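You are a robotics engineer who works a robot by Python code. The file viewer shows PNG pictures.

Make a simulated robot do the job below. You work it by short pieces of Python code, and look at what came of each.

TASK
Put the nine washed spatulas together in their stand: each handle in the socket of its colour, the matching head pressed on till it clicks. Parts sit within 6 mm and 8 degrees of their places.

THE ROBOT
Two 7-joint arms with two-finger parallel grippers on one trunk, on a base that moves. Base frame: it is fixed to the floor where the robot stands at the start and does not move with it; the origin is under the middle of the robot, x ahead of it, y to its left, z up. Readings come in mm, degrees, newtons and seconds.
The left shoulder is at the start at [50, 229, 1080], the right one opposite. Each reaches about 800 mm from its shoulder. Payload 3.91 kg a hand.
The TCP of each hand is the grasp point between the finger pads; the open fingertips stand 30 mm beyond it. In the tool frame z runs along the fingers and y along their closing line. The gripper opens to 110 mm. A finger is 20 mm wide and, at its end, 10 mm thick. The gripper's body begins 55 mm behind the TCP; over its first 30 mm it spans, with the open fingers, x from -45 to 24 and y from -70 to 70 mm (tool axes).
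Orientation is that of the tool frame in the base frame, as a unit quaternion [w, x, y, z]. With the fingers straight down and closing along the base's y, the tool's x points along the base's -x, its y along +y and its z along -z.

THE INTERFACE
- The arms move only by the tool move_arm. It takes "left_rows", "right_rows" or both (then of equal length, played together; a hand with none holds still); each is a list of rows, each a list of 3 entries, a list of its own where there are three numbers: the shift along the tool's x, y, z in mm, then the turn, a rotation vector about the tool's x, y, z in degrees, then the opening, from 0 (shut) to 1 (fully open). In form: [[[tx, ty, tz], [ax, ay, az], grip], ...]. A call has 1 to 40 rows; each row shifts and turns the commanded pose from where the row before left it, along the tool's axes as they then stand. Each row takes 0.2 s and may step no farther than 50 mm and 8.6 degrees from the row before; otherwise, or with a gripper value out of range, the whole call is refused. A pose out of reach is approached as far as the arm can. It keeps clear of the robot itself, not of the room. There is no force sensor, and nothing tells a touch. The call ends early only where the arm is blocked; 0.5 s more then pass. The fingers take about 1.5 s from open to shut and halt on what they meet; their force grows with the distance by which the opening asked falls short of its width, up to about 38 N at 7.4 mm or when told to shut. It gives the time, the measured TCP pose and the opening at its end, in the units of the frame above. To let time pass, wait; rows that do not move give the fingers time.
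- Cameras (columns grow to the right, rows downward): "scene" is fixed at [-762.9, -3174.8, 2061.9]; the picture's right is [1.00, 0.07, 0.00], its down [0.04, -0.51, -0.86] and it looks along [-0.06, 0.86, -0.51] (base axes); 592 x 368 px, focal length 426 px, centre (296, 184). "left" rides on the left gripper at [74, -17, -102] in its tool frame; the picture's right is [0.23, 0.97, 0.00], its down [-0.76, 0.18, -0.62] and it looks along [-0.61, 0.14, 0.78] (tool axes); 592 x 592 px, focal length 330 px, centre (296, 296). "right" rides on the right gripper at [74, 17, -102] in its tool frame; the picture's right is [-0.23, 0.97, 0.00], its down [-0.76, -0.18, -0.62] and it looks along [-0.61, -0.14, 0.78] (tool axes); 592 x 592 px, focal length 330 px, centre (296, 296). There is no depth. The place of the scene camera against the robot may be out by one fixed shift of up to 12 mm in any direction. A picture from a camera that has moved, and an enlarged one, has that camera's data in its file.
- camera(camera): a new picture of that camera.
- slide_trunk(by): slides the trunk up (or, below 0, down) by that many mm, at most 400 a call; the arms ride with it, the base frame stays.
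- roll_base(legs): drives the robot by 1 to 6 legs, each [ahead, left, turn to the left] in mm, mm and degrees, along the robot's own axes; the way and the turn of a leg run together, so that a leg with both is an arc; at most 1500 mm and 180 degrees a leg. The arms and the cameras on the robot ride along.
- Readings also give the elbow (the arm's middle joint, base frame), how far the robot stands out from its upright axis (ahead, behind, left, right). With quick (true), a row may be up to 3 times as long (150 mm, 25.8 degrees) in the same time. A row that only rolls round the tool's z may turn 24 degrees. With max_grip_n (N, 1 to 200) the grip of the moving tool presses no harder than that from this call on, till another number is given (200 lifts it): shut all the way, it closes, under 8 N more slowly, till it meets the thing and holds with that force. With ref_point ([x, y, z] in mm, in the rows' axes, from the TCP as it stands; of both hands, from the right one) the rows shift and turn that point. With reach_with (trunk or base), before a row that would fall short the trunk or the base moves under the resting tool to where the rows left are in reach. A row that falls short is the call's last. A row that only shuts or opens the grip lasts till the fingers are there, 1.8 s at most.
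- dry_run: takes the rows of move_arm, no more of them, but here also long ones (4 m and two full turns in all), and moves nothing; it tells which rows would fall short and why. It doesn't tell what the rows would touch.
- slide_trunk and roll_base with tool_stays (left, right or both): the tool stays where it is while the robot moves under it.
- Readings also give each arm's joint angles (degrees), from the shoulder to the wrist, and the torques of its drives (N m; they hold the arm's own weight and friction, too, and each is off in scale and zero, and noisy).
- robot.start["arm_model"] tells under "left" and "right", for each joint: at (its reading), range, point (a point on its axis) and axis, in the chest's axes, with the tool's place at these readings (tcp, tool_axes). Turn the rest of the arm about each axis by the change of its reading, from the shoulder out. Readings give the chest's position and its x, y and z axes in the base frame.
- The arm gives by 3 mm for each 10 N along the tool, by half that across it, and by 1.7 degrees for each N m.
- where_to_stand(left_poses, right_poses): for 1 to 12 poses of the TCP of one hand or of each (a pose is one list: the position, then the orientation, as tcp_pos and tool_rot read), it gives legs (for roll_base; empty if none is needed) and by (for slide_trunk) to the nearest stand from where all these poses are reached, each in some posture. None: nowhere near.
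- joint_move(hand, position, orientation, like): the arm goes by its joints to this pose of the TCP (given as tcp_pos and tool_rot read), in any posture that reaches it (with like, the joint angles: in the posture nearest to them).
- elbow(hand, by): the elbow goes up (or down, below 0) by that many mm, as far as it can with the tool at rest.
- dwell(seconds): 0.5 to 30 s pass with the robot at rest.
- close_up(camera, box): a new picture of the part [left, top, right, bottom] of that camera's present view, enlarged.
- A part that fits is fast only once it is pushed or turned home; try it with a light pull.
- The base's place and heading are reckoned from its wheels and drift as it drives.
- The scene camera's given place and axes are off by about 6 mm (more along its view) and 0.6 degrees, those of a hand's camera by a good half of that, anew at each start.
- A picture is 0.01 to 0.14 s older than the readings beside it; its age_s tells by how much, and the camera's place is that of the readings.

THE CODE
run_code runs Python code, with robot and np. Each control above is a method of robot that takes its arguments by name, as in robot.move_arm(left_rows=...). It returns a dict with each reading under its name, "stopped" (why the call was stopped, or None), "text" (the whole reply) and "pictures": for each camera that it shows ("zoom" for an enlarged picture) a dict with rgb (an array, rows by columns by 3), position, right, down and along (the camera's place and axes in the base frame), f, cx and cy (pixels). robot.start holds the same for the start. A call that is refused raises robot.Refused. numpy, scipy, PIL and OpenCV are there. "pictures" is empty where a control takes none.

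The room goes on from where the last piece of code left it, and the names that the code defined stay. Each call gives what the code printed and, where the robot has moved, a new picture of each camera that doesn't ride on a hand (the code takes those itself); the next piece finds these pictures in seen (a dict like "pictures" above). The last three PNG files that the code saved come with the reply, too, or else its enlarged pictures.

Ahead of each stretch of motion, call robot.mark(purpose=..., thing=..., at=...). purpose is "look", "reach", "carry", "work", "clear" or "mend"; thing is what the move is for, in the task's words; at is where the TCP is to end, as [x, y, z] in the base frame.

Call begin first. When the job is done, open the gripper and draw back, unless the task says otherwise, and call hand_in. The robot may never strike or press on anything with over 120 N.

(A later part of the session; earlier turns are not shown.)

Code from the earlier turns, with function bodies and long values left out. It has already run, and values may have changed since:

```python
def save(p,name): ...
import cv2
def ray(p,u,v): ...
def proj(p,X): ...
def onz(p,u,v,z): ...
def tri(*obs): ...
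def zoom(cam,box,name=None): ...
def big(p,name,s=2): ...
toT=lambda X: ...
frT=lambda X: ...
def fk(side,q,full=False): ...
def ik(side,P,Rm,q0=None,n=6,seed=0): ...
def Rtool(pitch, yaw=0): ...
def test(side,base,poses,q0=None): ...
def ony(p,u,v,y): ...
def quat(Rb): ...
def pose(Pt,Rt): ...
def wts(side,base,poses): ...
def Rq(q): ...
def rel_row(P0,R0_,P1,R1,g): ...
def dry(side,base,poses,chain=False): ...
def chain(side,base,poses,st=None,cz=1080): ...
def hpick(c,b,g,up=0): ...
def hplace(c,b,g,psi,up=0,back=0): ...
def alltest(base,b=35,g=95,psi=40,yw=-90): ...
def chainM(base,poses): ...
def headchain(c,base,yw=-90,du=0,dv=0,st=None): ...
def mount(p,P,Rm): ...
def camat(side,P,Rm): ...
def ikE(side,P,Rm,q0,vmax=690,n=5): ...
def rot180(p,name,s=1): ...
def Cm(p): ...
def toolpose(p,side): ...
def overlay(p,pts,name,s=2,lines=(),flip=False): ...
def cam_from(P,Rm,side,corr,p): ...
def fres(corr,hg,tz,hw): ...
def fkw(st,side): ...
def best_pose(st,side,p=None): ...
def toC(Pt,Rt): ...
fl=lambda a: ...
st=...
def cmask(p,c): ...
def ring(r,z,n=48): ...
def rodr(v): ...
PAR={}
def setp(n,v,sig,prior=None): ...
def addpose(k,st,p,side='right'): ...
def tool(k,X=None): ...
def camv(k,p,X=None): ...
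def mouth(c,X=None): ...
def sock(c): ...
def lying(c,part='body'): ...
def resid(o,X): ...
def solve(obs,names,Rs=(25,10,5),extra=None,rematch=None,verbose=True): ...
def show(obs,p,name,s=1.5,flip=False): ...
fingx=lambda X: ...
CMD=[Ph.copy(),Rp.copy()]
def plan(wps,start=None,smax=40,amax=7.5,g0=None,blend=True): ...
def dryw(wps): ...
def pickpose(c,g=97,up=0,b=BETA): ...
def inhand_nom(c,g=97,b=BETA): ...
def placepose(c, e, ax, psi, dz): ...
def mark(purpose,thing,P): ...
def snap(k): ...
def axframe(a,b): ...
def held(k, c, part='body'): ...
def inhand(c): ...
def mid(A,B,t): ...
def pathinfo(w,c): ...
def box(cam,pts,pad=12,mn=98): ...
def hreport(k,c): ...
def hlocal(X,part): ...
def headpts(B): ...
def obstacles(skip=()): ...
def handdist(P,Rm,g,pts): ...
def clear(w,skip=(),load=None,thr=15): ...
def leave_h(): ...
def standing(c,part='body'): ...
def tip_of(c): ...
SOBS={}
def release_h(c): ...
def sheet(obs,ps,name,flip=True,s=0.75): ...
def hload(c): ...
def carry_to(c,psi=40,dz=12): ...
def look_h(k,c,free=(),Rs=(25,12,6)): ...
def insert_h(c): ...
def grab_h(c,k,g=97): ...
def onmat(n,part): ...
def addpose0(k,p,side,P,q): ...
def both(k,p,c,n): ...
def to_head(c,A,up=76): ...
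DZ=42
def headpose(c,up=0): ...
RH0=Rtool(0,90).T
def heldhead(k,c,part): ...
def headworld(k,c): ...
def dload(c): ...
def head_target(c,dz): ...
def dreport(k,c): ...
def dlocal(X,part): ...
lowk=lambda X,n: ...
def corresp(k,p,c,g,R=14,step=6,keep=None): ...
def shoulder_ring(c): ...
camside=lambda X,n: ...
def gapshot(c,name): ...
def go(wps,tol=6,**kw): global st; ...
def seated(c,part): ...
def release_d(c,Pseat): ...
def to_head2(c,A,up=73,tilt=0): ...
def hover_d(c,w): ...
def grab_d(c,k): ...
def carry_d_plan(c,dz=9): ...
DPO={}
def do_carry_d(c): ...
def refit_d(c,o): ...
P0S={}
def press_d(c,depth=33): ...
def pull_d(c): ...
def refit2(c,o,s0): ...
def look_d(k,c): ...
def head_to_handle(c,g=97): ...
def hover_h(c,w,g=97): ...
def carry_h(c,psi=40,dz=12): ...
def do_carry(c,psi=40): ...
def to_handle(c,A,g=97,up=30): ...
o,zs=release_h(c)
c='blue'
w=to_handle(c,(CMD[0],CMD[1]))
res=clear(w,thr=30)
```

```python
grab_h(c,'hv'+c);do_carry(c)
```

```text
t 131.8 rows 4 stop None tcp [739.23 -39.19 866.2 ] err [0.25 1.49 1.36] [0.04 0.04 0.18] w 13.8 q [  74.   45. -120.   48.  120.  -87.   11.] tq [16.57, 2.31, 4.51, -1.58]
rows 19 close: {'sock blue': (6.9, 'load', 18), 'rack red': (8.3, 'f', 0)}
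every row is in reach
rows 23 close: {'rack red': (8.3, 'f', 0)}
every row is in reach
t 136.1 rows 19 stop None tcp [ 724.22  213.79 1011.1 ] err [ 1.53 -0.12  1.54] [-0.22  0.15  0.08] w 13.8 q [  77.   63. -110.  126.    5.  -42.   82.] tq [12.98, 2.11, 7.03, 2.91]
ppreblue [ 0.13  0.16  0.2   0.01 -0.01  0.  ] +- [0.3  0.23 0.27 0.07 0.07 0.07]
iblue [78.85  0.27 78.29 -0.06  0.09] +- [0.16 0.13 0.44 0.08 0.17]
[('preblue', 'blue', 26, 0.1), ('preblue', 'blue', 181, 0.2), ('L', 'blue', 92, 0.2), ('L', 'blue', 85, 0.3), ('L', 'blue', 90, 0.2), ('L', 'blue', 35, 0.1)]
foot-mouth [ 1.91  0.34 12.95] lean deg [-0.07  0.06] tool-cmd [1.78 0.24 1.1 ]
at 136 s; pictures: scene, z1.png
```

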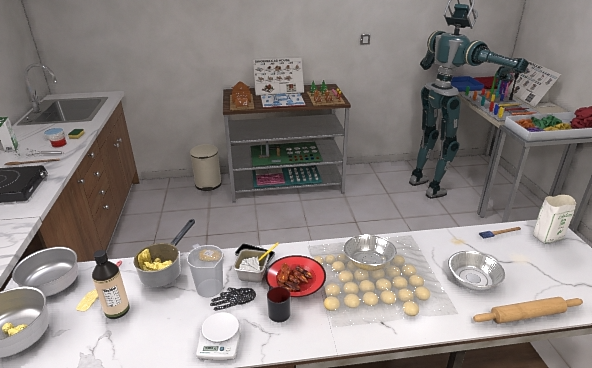

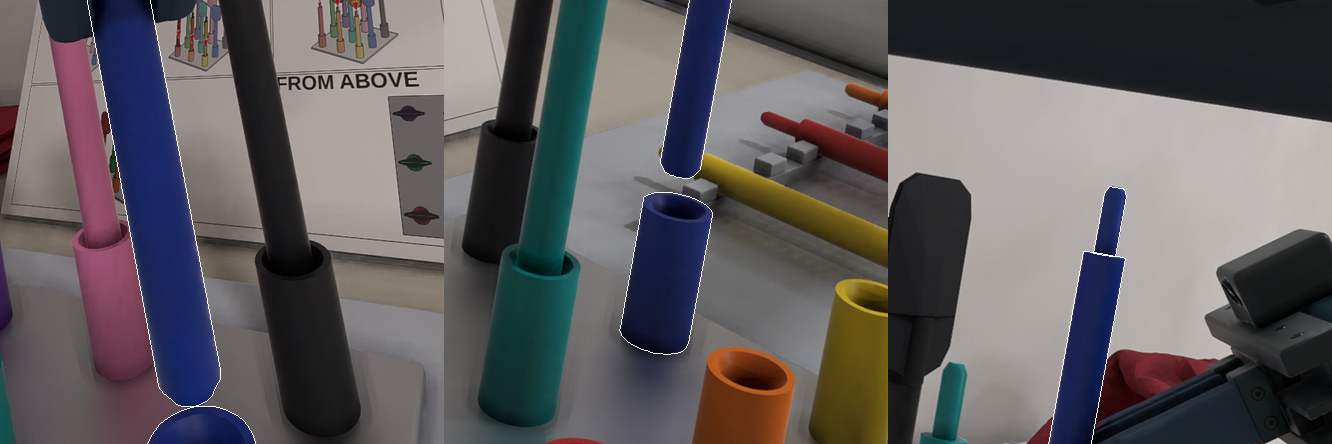

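```python
insert_h(c);o,zs=release_h(c);sheet(o,zs,'z1.png')
def trip(c,w):
    sv=list(CMD);CMD[0],CMD[1]=headpose(c);setp('j'+c,[0,0,DZ,0,0,0],1)
    w2=carry_d_plan(c);CMD[0],CMD[1]=sv
    full=w+[(*headpose(c),0)]+w2+[(w2[-1][0]-[0,0,40],w2[-1][1],0),(w2[-1][0]+[0,0,45],w2[-1][1],0)]
    print('trip:',dryw(full)[:300])
def handle_to_head(c,up=73):
    A=(CMD[0],CMD[1]);B=headpose(c,up);d=B[0]-A[0];w=[]
    for t,su,sv,dz in ((.4,.25,.35,12),(.8,.6,.75,14),(.98,.9,.96,6)):
        P=A[0]+[su*d[0],sv*d[1],sv*d[2]+dz];w.append((P,mid(A,B,t)[1],0.3))
    return w+[(B[0],B[1],0.3,15)]
w=handle_to_head(c);res=clear(w,thr=25);trip(c,w);print([np.round(a[0]) for a in w])
```

```text
t 138.2 rows 9 stop None tcp [720.96 213.39 948.5 ] err [ 0.05 -0.07  4.38] [-0.31 -0.02 -0.08] w 13.8 q [  67.   59. -109.  118.   -8.  -40.   91.] tq [7.78, 1.17, 4.06, 1.7]
give 3.280577400566358 [12.98, 2.11, 7.03, 2.91, -0.37, 0.12, 0.11] [7.78, 1.17, 4.06, 1.7, 0.02, 0.19, 0.16]
t 139.8 rows 4 stop None tcp [687.85 186.8  976.3 ] err [1.53 2.37 0.79] [-0.07  0.3   0.06] w 29.7 q [  68.   68. -110.  129.   -8.  -42.   87.] tq [9.7, 2.18, 6.34, 3.36]
prelblue [ 0.04 -0.7  -0.2  -0.04  0.   -0.02] +- [0.32 0.26 0.3  0.07 0.07 0.07]
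sblue [-0.3  -0.12  0.32 -0.07 -0.05] +- [0.22 0.28 0.24 0.11 0.16]
[('relblue', 'blue', 86, 0.4), ('relblue', 'blue', 108, 0.4), ('L', 'blue', 81, 0.1), ('L', 'blue', 89, 0.4), ('L', 'blue', 88, 0.5), ('L', 'blue', 34, 0.6)]
tip [ 736.41  225.58 1041.89] [ -0.56  -0.31 153.68]
rows 12 close: {'head blue': (9.9, 'f', 10), 'head red': (17.3, 'f', 9)}
every row is in reach
trip: every row is in reach
[array([646., 101., 978.]), array([590.,   5., 969.]), array([542., -45., 955.]), array([525., -54., 948.])]
at 140 s; pictures: scene, z1.png
```

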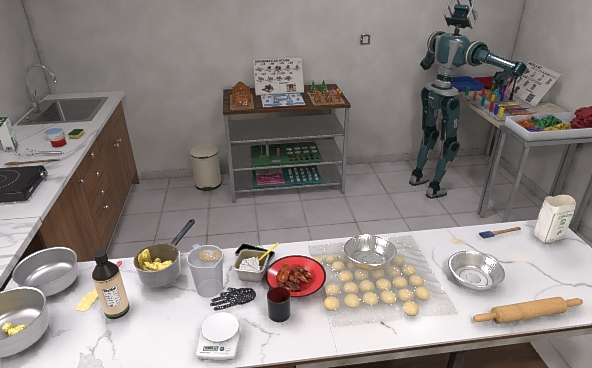

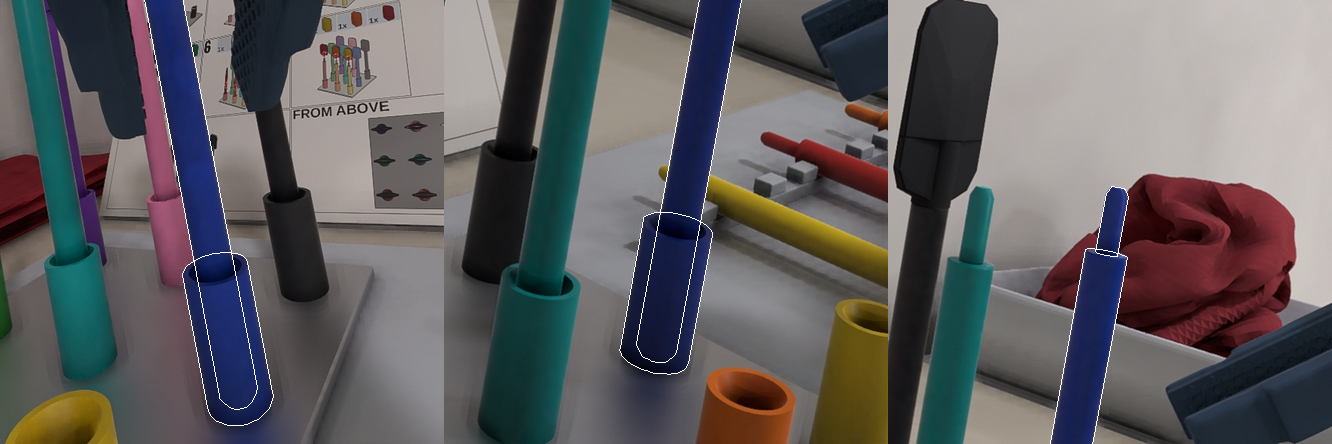

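```python
hover_d(c,w);print(toT(st['right_elbow']));trip(c,[])
```

```text
rows 12 close: {'head blue': (9.9, 'f', 10)}
every row is in reach
t 142.6 rows 12 stop None tcp [526.78 -53.83 948.7 ] err [1.37 0.58 1.1 ] [0.11 0.23 0.26] w 33.7 q [  85.  107. -122.  138.   62.  -65.  -38.] tq [1.91, 0.93, 5.44, 3.5]
pdhblue [ 0.12  0.1   0.12  0.01 -0.    0.  ] +- [0.37 0.38 0.4  0.07 0.06 0.07]
dyellow [ 525.78 -120.41    0.81] +- [0.39 0.42 0.39]
dblue [525.01 -54.42   0.46] +- [0.38 0.47 0.38]
dred [524.38  11.52   0.64] +- [0.4  0.6  0.82]
[('dhblue', 'yellow', 22, 1.1), ('dhblue', 'yellow', 74, 0.4), ('dhblue', 'blue', 27, 0.5), ('dhblue', 'blue', 89, 0.3), ('dhblue', 'red', 23, 0.2), ('dhblue', 'red', 46, 0.6)]
tool-cmd [1.45 0.37 0.83] tool-head [ 1.85  0.38 73.83]
[ 353.64 -256.88 1274.  ]
trip: every row is in reach
at 143 s; pictures: scene, z2.png
```

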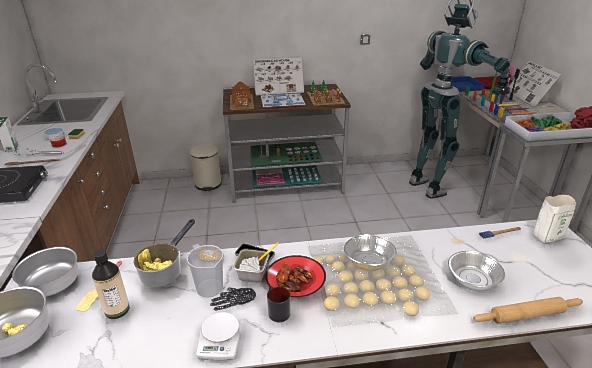

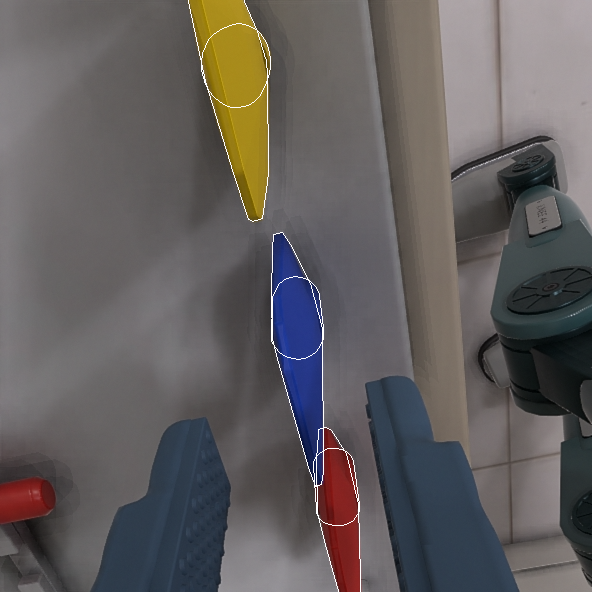

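```python
grab_d(c,'dh'+c);do_carry_d(c)
```

```text
t 144.7 rows 6 stop None tcp [524.11 -53.86 874.3 ] err [0.56 1.53 0.53] [ 0.07 -0.09  0.17] w 14.5 q [  75.   94. -129.  128.   50.  -50.  -26.] tq [3.83, 2.88, 4.63, 3.28]
rows 18 close: {'stand blue': (7.9, 'load', 17), 'head red': (14.0, 'load', 3), 'head yellow': (10.9, 'load', 2)}
every row is in reach
t 148.8 rows 18 stop None tcp [ 740.64  226.45 1092.8 ] err [4.23 0.47 0.12] [-0.06  0.25  0.08] w 14.5 q [ 94.  40. -94.  97.  93. -88. -18.] tq [17.43, 0.97, 7.96, 0.38]
pdpblue [-1.16  0.37 -0.44 -0.02  0.07  0.01] +- [0.14 0.19 0.25 0.05 0.04 0.04]
jblue [-0.01 -0.3  41.75 -0.14 -0.02 -1.44] +- [0.21 0.11 0.26 0.11 0.4  0.33]
sblue [-0.32 -0.    0.29 -0.02 -0.21] +- [0.16 0.25 0.17 0.07 0.1 ]
prelblue [ 0.12 -0.79 -0.19 -0.01  0.02 -0.02] +- [0.32 0.25 0.31 0.06 0.06 0.07]
[('L', 'blue', 15, 0.4), ('L', 'blue', 64, 0.5), ('L', 'blue', 43, 0.7), ('L', 'blue', 33, 0.5), ('dpblue', 'blue', 54, 0.2), ('dpblue', 'red', 53, 0.1), ('dpblue', 'orange', 60, 0.1), ('dpblue', 'yellow', 58, 0.2), ('dpblue', 'blue', 34, 0.4), ('dpblue', None, 2, 0.0), ('dpblue', None, 24, 0.5), ('dpblue', None, 46, 0.1)]
base-tip [2.16 1.27 8.97] head rot [-0.06  0.39  2.1 ] tool-cmd [ 2.24  0.49 -0.1 ]
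at 149 s; pictures: scene, z1.png, z2.png
```

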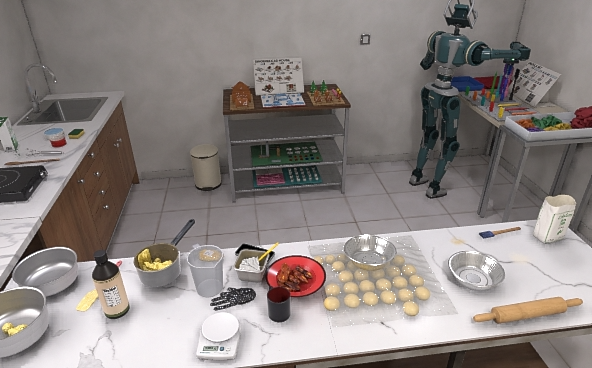

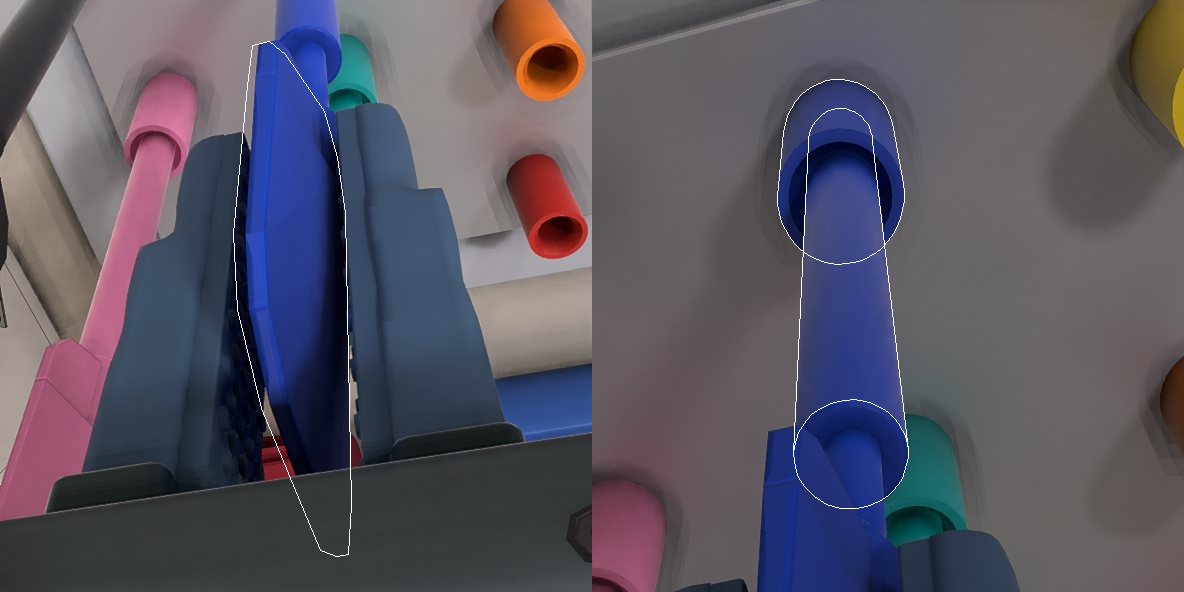

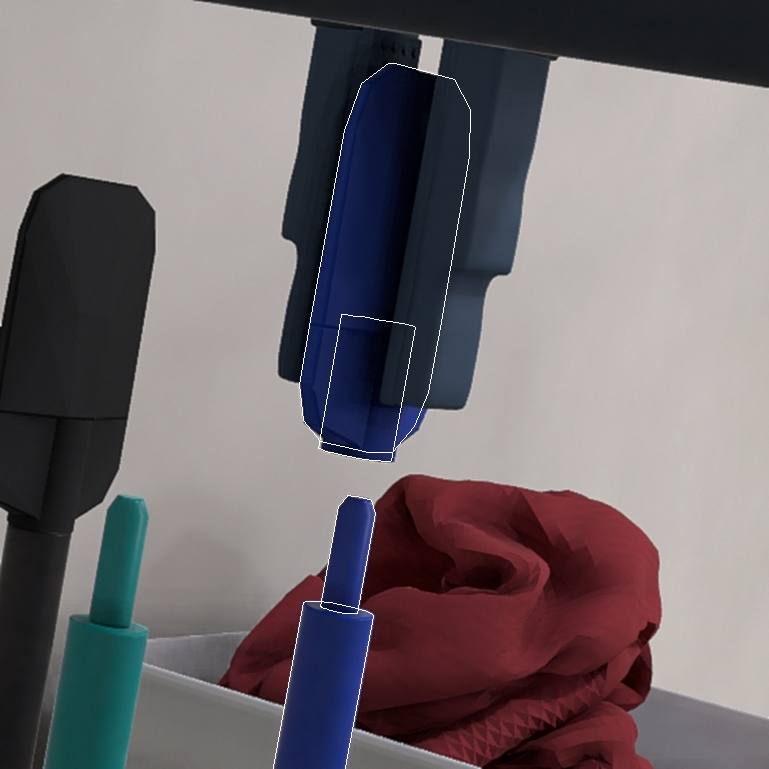

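```python
o=DPO[c];k='dp'+c;zh_=o[-3]['p'];zl_=o[0]['p'];zy_=o[-1]['p']
im=cv2.GaussianBlur(np.asarray(zh_['rgb']).astype(np.float32)/255,(0,0),0.8);hsv=cv2.cvtColor(im,cv2.COLOR_RGB2HSV)
zh_['_mblue']=((hsv[...,0]>220)&(hsv[...,0]<245)&(hsv[...,1]>.55)&(hsv[...,2]>.3)).astype(np.uint8)
PAR['j'+c][:]=[0,-.12,41.8,.1,0,1]
solve(o+SOBS[c],['p'+k,'j'+c,'s'+c,'prel'+c],Rs=(8,4),rematch=o);dreport(k,c)
show(o,zh_,'z1.png',1.3);show(o,zl_,'z2.png',1.3,True)
```

```text
pdpblue [-1.29  0.25 -0.42  0.01  0.04  0.01] +- [0.14 0.19 0.25 0.04 0.04 0.04]
jblue [ 0.1  -0.04 41.71  0.05  0.22  0.37] +- [0.19 0.1  0.26 0.09 0.35 0.26]
sblue [-0.28 -0.02  0.26 -0.05 -0.19] +- [0.16 0.24 0.17 0.07 0.1 ]
prelblue [ 0.1  -0.78 -0.19 -0.02  0.02 -0.02] +- [0.32 0.25 0.31 0.06 0.06 0.07]
[('L', 'blue', 16, 0.2), ('L', 'blue', 64, 0.3), ('L', 'blue', 43, 0.7), ('L', 'blue', 33, 0.6), ('dpblue', 'blue', 54, 0.2), ('dpblue', 'red', 53, 0.2), ('dpblue', 'orange', 60, 0.1), ('dpblue', 'yellow', 59, 0.2), ('dpblue', 'blue', 61, 0.5), ('dpblue', None, 3, 0.1), ('dpblue', None, 24, 0.5), ('dpblue', None, 46, 0.2)]
base-tip [1.88 0.98 9.06] head rot [-0.28  0.17  0.3 ] tool-cmd [ 2.11  0.36 -0.07]
at 149 s; pictures: z1.png, z2.png
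```

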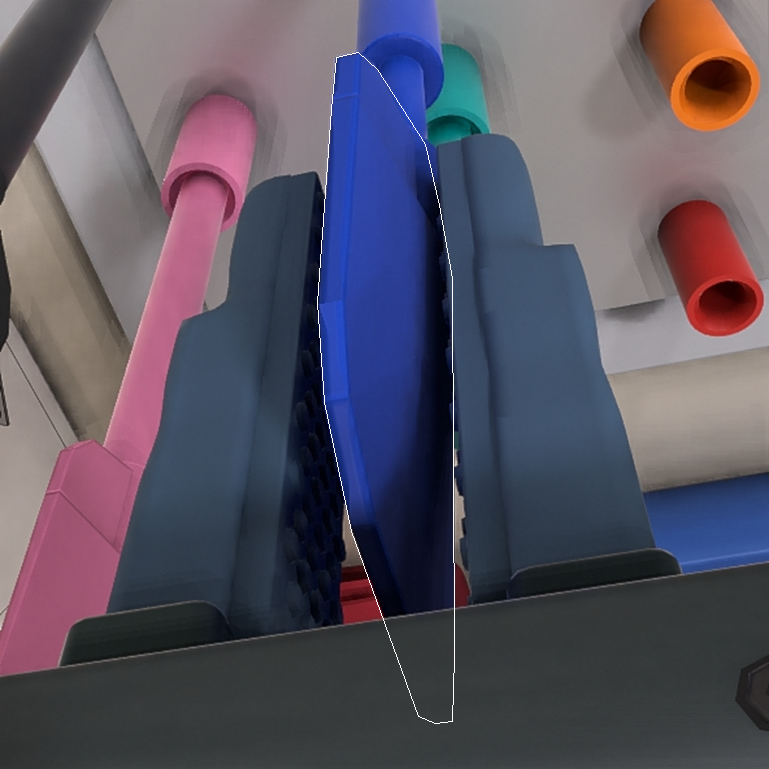

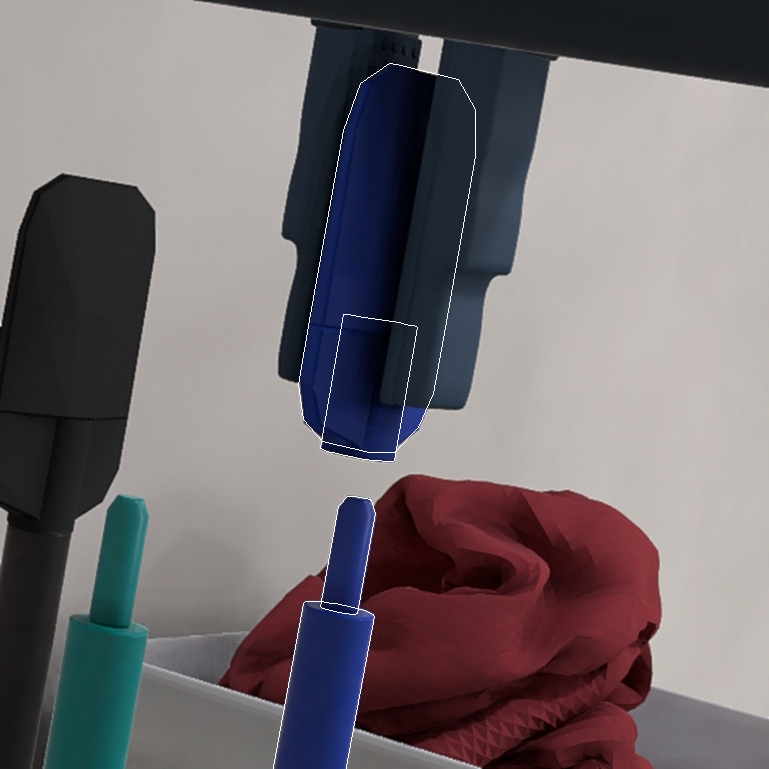

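```python
press_d(c);pull_d(c)
```

```text
t 151.1 rows 11 stop None tcp [ 734.01  226.58 1060.  ] err [0.41 2.19 9.39] [ 0.26 -0.13 -0.16] w 14.5 q [ 90.  41. -95.  98.  89. -85. -17.] tq [7.21, -0.16, 2.42, 0.71]
torque before [17.43, 0.97, 7.96, 0.38]
t 152.2 rows 3 stop None tcp [ 735.74  224.67 1062.5 ] err [ 1.33 -0.13 -1.61] [ 0.06  0.3  -0.16] w 14.5 q [ 90.  41. -94.  98.  90. -85. -17.] tq [18.47, 0.59, 8.18, 0.39]
at 152 s; pictures: scene, z1.png, z2.png
```

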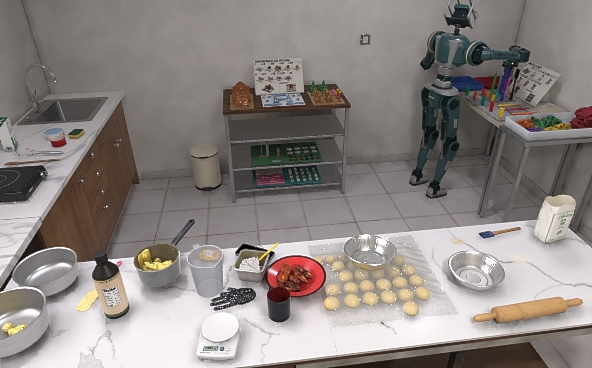

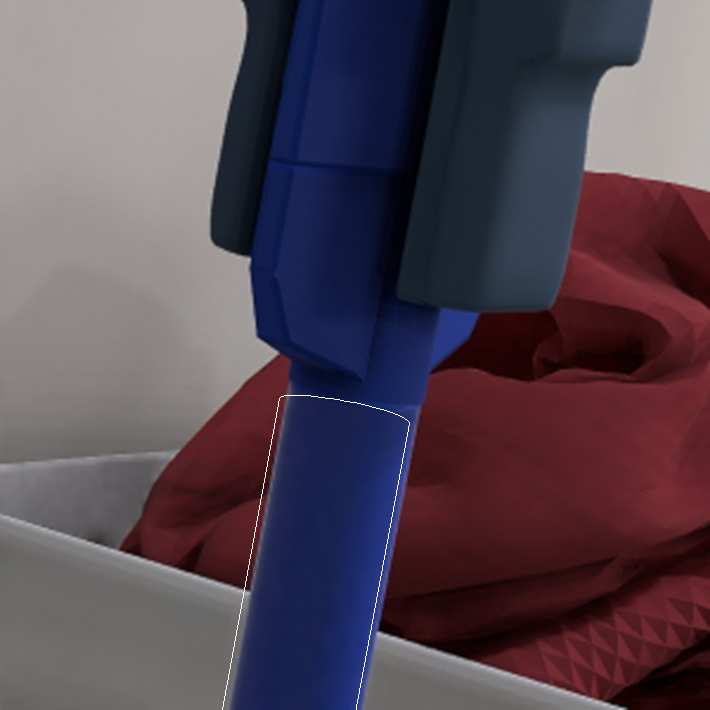

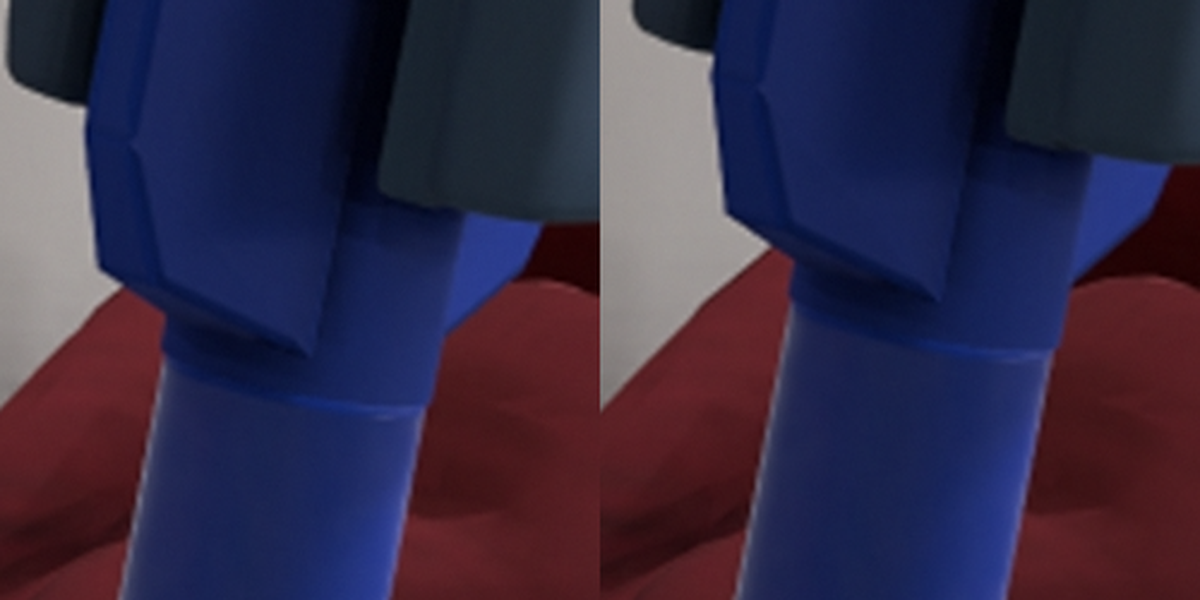

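```python
release_d(c,P0S[c]+[0.8,0.3,-24-.8])
c='teal';hover_d(c,to_head2(c,CMD,up=74))
```

```text
t 154.3 rows 7 stop None tcp [ 737.25  225.97 1137.2 ] err [2.05 0.87 0.39] [ 0.15  0.37 -0.16] w 33.5 q [ 98.  40. -91.  97.  96. -93. -18.] tq [16.74, -0.4, 7.56, -0.41]
pdrblue [ 0.32 -0.04 -0.15 -0.   -0.05  0.  ] +- [0.27 0.37 0.41 0.07 0.06 0.07]
tblue [0.25 0.29] +- [0.84 0.19]
sblue [-0.29 -0.04  0.12  0.15 -0.  ] +- [0.24 0.28 0.83 0.08 0.12]
[('drblue', 'blue', 34, 1.4), ('L', 'blue', 7, 0.4), ('drblue', 'blue', 133, 0.4), ('L', 'blue', 114, 0.4), ('L', 'blue', 65, 0.6)]
rows 10 close: {'head teal': (11.4, 'f', 9), 'top blue': (8.3, 'f', 0)}
every row is in reach
t 156.8 rows 10 stop None tcp [525.07 142.96 948.  ] err [ 2.3  -0.11 -0.6 ] [ 0.07 -0.09  0.  ] w 33.5 q [  74.   58. -110.  140.   58.  -76.   14.] tq [9.37, 1.32, 5.24, 3.86]
pdhteal [-0.08  0.11  0.08  0.    0.01  0.  ] +- [0.43 0.43 0.43 0.07 0.07 0.07]
dteal [523.69 143.13   0.26] +- [0.45 0.53 0.38]
[('dhteal', 'teal', 28, 1.4), ('dhteal', 'teal', 90, 0.3)]
tool-cmd [ 1.93  0.39 -0.19] tool-head [ 1.01  0.33 73.81]
at 157 s; pictures: scene, z1.png, z2.png
```

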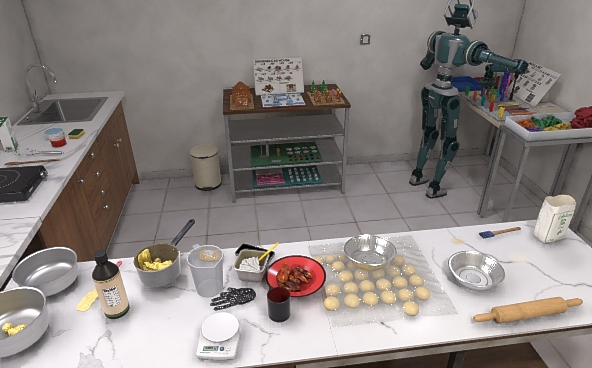

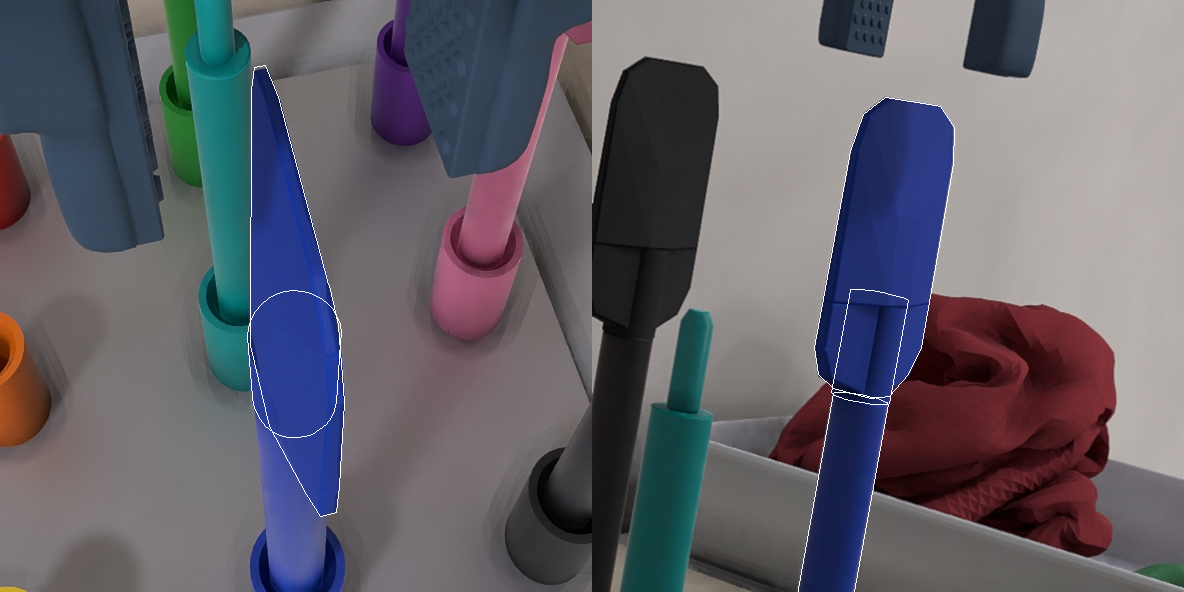

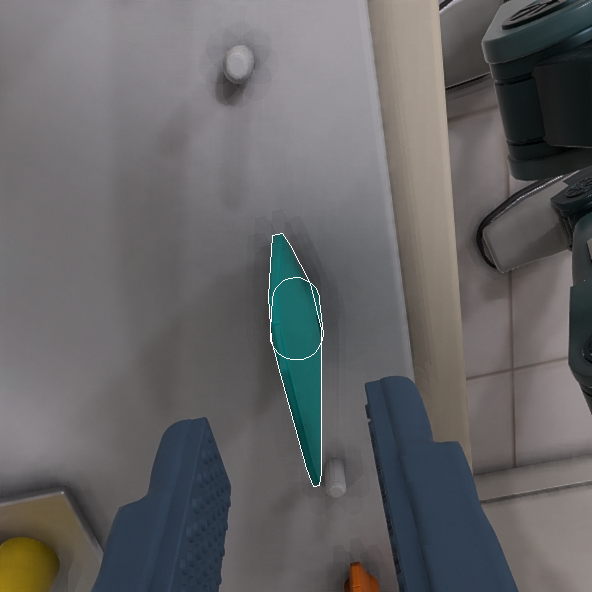

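```python
grab_d(c,'dh'+c);do_carry_d(c)
```

```text
t 158.6 rows 6 stop None tcp [522.52 144.86 874.9 ] err [0.76 2.72 0.11] [-0.23  0.11  0.37] w 14.4 q [  66.   53. -115.  130.   48.  -69.   14.] tq [10.15, 1.69, 4.95, 4.32]
rows 16 close: {'stand teal': (7.8, 'load', 15)}
every row is in reach
t 162.3 rows 16 stop None tcp [ 739.09  309.44 1092.4 ] err [ 2.18  2.01 -0.59] [-0.23  0.11  0.08] w 14.4 q [ 92.  26. -92.  86.  92. -89. -14.] tq [19.48, 0.81, 7.79, 0.46]
pdpteal [-0.25  0.18 -0.01 -0.    0.02 -0.02] +- [0.15 0.19 0.24 0.04 0.04 0.05]
jteal [-0.12 -0.02 41.89  0.12 -0.02  0.05] +- [0.17 0.1  0.24 0.08 0.33 0.26]
steal [ 0.49  0.43  0.25  0.04 -0.07] +- [0.16 0.23 0.16 0.07 0.09]
prelteal [ 0.2   0.04  0.44  0.02 -0.01 -0.  ] +- [0.31 0.24 0.3  0.06 0.06 0.07]
[('L', 'teal', 15, 0.2), ('L', 'teal', 68, 0.4), ('L', 'teal', 43, 0.3), ('L', 'teal', 34, 0.4), ('dpteal', 'teal', 37, 0.2), ('dpteal', 'red', 72, 0.2), ('dpteal', 'orange', 86, 0.1), ('dpteal', 'teal', 57, 0.4), ('dpteal', None, 3, 0.0), ('dpteal', None, 24, 0.5), ('dpteal', None, 46, 0.2)]
base-tip [1.67 3.3  8.83] head rot [-0.12 -0.04  0.57] tool-cmd [ 1.66  1.89 -0.46]
at 162 s; pictures: scene, z1.png, z2.png
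```

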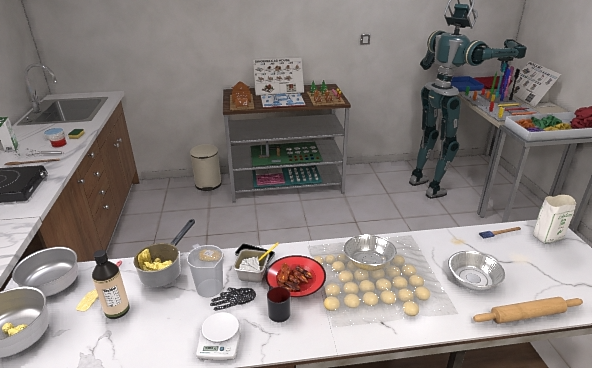

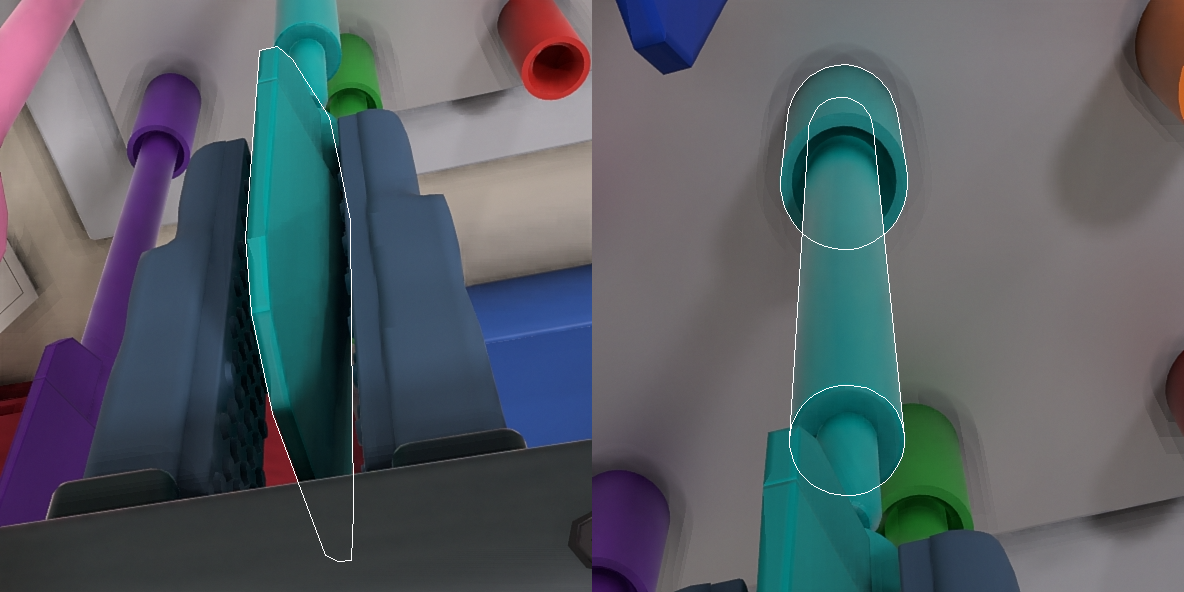

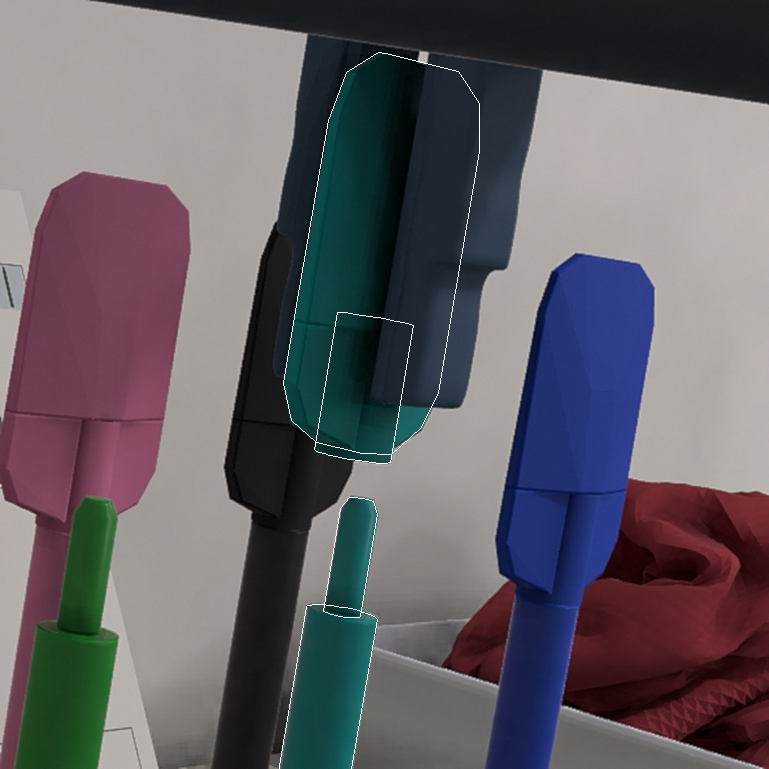

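```python
press_d(c);pull_d(c)
```

```text
t 164.8 rows 11 stop None tcp [ 736.21  305.67 1060.3 ] err [1.74 2.03 9.14] [ 0.11 -0.15 -0.04] w 14.4 q [ 88.  26. -93.  87.  89. -86. -14.] tq [10.03, 0.59, 3.46, -0.05]
torque before [19.48, 0.81, 7.79, 0.46]
t 165.7 rows 3 stop None tcp [ 737.04  302.93 1063.7 ] err [ 1.76 -1.11 -0.96] [-0.09  0.28  0.12] w 14.4 q [ 89.  27. -92.  87.  89. -87. -14.] tq [20.07, 0.69, 8.25, 0.64]
at 166 s; pictures: scene, z1.png, z2.png
```

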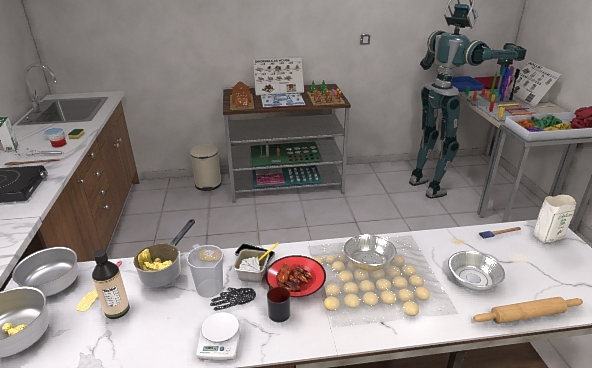

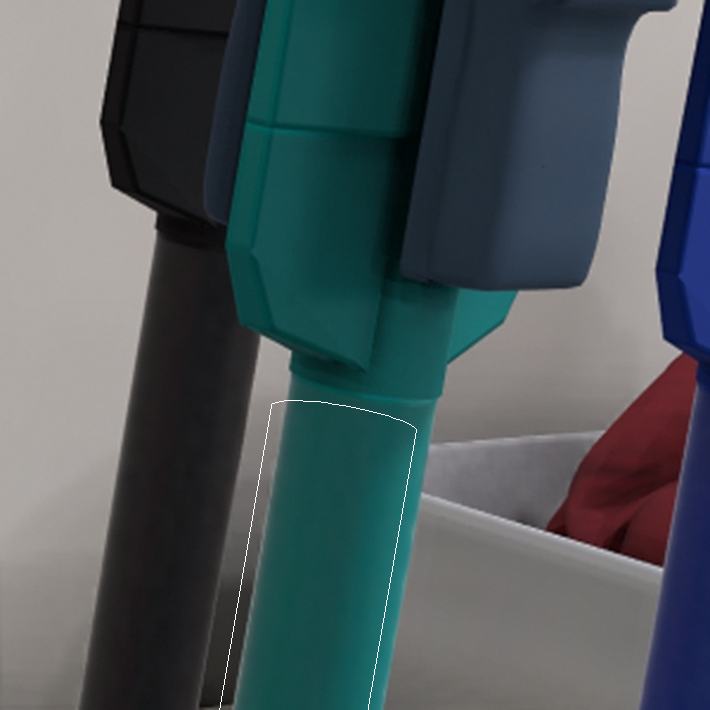

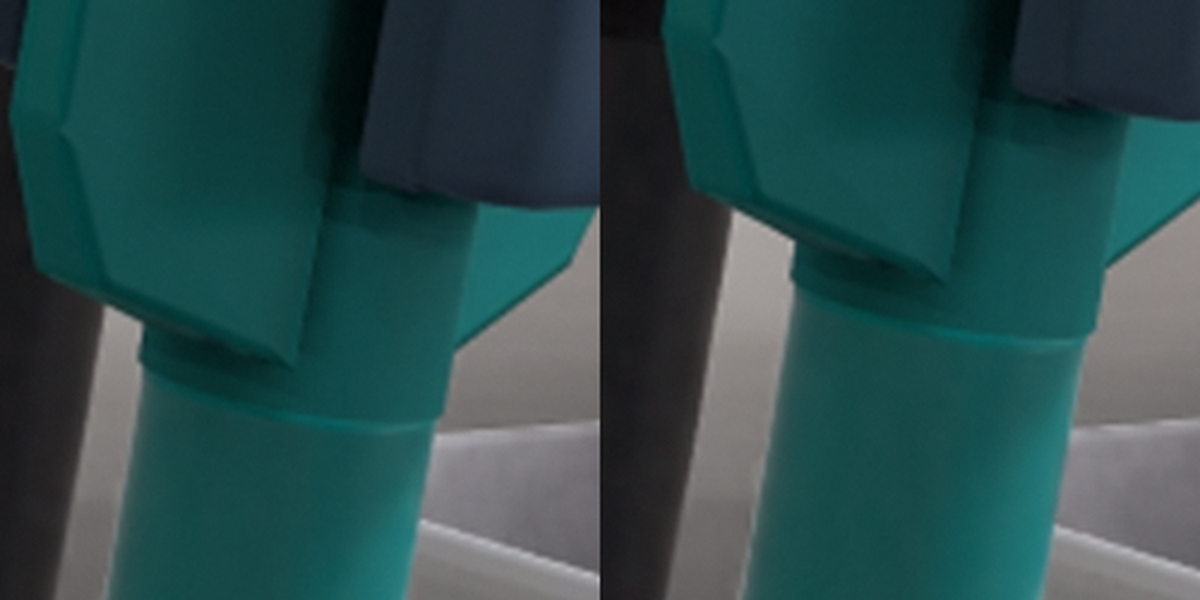

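```python
release_d(c,P0S[c]+[0.4,0.8,-24-.8])
c='green';w=to_head2(c,CMD,up=76);trip(c,w);hover_d(c,w)
```

```text
t 167.9 rows 7 stop None tcp [ 737.17  305.36 1138.8 ] err [1.49 0.52 1.44] [-0.09  0.28  0.12] w 33.4 q [ 95.  26. -89.  86.  95. -94. -14.] tq [18.73, 0.71, 7.71, -0.03]
pdrteal [ 0.45  0.35  0.02  0.02 -0.02 -0.  ] +- [0.28 0.35 0.4  0.07 0.06 0.07]
tteal [0.34 0.46] +- [0.84 0.18]
steal [ 0.04  0.02  0.21 -0.02  0.13] +- [0.23 0.27 0.83 0.08 0.11]
[('drteal', 'teal', 42, 0.6), ('L', 'teal', 7, 0.2), ('drteal', 'teal', 135, 0.4), ('L', 'teal', 132, 0.2), ('L', 'teal', 61, 0.8)]
trip: every row is in reach
rows 10 close: {'head green': (13.0, 'f', 9), 'top teal': (8.8, 'f', 0)}
every row is in reach
t 170.4 rows 10 stop None tcp [521.02 408.48 950.3 ] err [ 0.59  0.89 -0.3 ] [-0.14  0.18 -0.06] w 33.4 q [  79.    4. -104.  101.   76.  -78.   26.] tq [15.04, -0.94, 7.22, 1.73]
pdhgreen [-0.02  0.03  0.01  0.    0.    0.  ] +- [0.45 0.45 0.44 0.07 0.07 0.07]
dgreen [520.19 407.56   0.3 ] +- [0.46 0.56 0.39]
[('dhgreen', 'green', 26, 0.5), ('dhgreen', 'green', 88, 0.2)]
tool-cmd [ 0.44  0.93 -0.36] tool-head [ 0.67  0.96 75.64]
at 170 s; pictures: scene, z1.png, z2.png
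```

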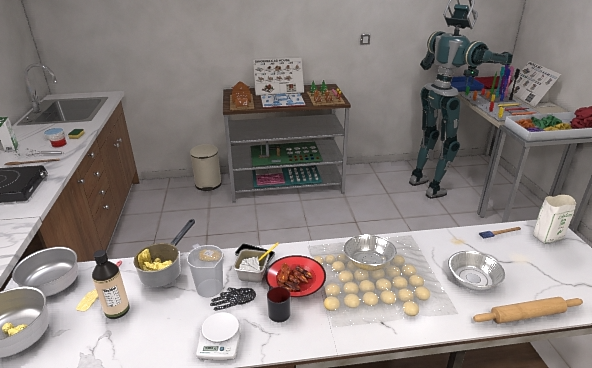

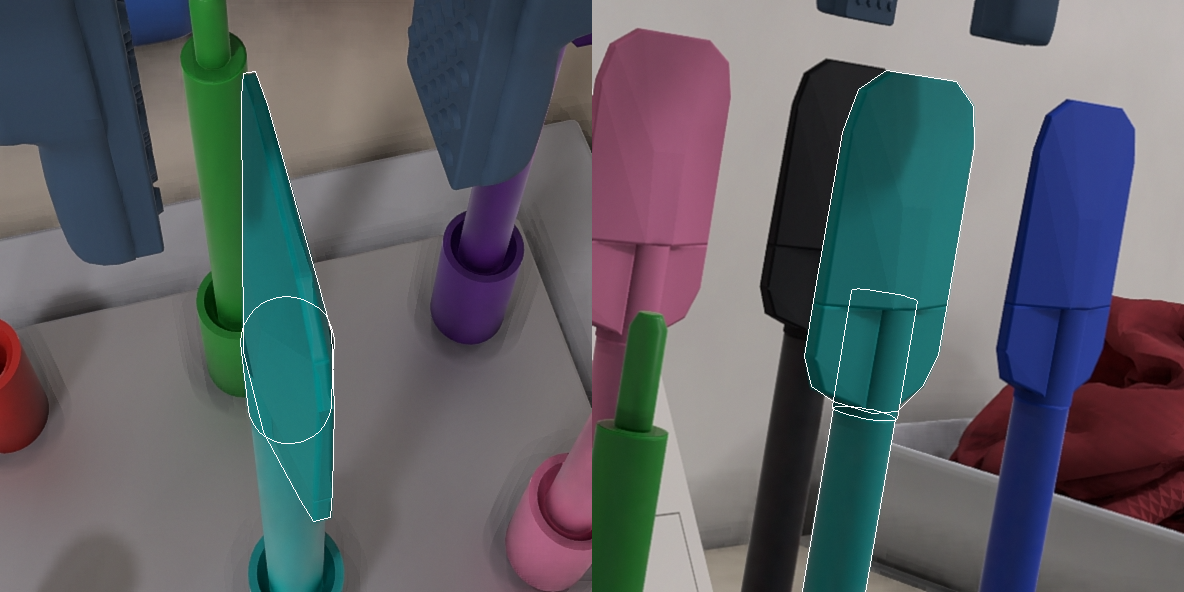

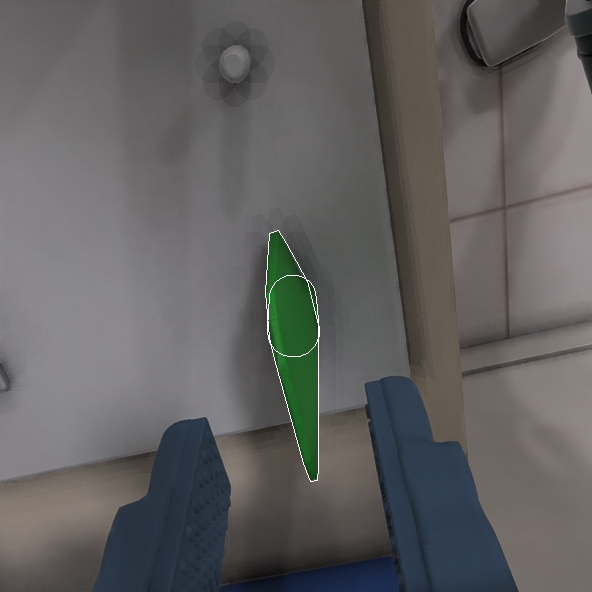

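```python
def head_target(c,dz):
    h=PAR['j'+c];Rm=rodr([0,0,PAR['stand'][3]])@(rodr(h[3:])@RH0).T
    return tip_of(c)+[-.8,-1.3,dz]-Rm@h[:3],Rm
grab_d(c,'dh'+c);do_carry_d(c)
```

```text
t 172.6 rows 6 stop None tcp [520.44 407.28 875.5 ] err [0.69 1.25 0.54] [-0.14  0.18  0.07] w 14.2 q [  71.    2. -110.   93.   69.  -71.   23.] tq [15.15, -1.38, 6.89, 2.75]
rows 15 close: {'stand green': (7.6, 'load', 14)}
every row is in reach
t 176.1 rows 15 stop None tcp [ 736.81  384.9  1095.3 ] err [1.48 0.23 2.13] [-0.13  0.34 -0.17] w 14.2 q [ 93.  11. -92.  71.  93. -89. -14.] tq [20.49, -0.14, 7.55, -0.21]
pdpgreen [ 0.64  0.41 -0.09 -0.02 -0.02  0.02] +- [0.16 0.19 0.24 0.05 0.05 0.06]
jgreen [-0.52 -0.12 43.1   0.11  0.01  0.28] +- [0.16 0.1  0.25 0.09 0.29 0.27]
sgreen [ 0.44  0.2  -0.03  0.05  0.01] +- [0.18 0.23 0.16 0.08 0.09]
prelgreen [-0.09 -0.21 -0.07  0.01  0.02 -0.  ] +- [0.31 0.24 0.29 0.06 0.06 0.07]
[('L', 'green', 14, 0.1), ('L', 'green', 69, 0.2), ('L', 'green', 40, 0.9), ('L', 'green', 28, 0.5), ('dpgreen', 'green', 30, 0.1), ('dpgreen', 'red', 99, 0.2), ('dpgreen', 'green', 60, 0.4), ('dpgreen', None, 3, 0.1), ('dpgreen', None, 23, 0.4), ('dpgreen', None, 45, 0.2)]
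base-tip [ 0.77 -0.   10.33] head rot [-0.15  0.16  0.13] tool-cmd [1.63 0.97 1.8 ]
at 176 s; pictures: scene, z1.png, z2.png
```

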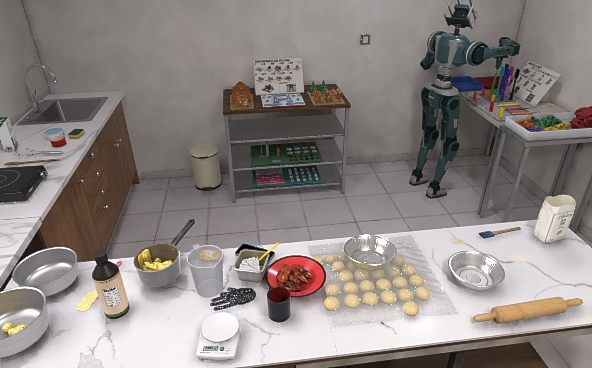

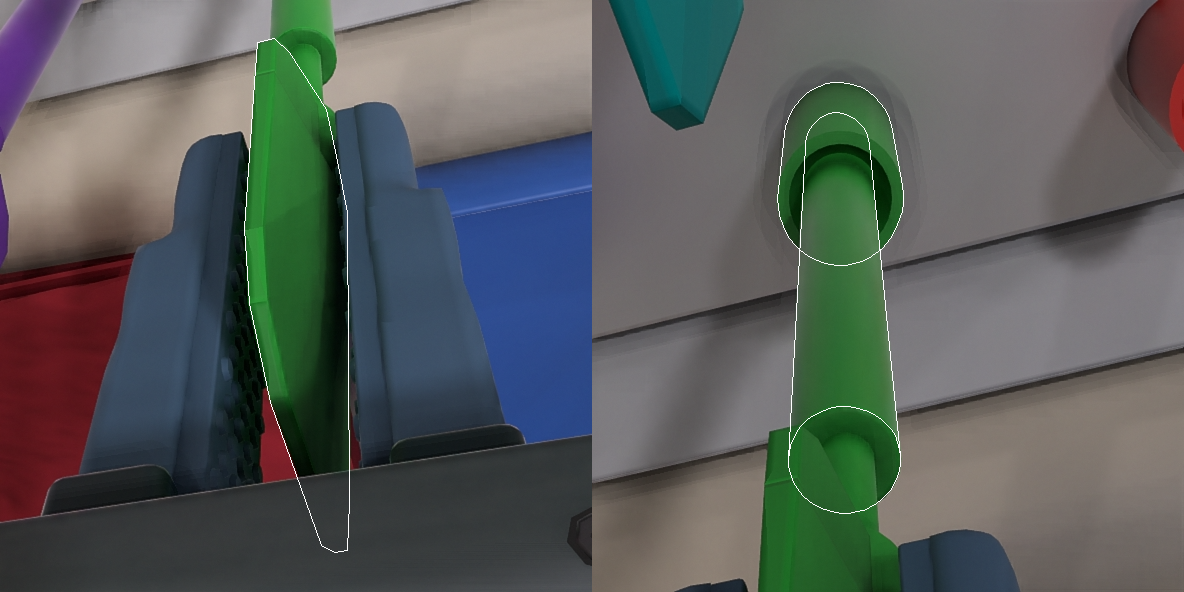

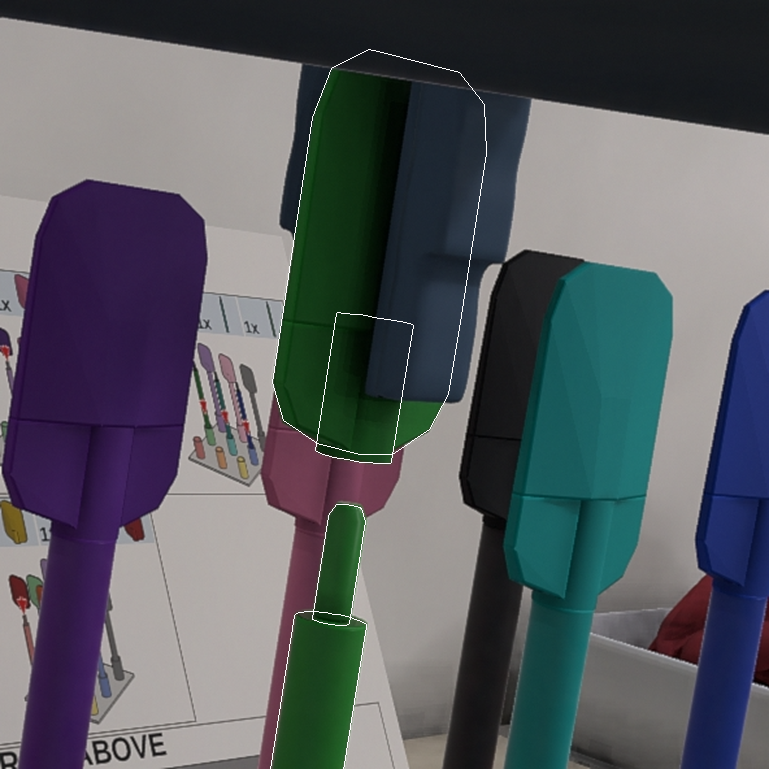

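```python
press_d(c);pull_d(c)
```

```text
t 178.8 rows 12 stop None tcp [ 736.07  386.19 1062.3 ] err [ 2.42  2.04 12.46] [ 0.3  -0.21 -0.07] w 14.2 q [ 89.  12. -93.  72.  90. -86. -14.] tq [7.68, 0.52, 1.55, 0.48]
torque before [20.49, -0.14, 7.55, -0.21]
t 179.8 rows 3 stop None tcp [ 735.28  385.86 1063.2 ] err [ 0.83  1.3  -0.14] [-0.07  0.23 -0.07] w 14.2 q [ 89.  12. -93.  72.  90. -87. -14.] tq [20.8, 0.09, 7.71, -0.01]
at 180 s; pictures: scene, z1.png, z2.png
```

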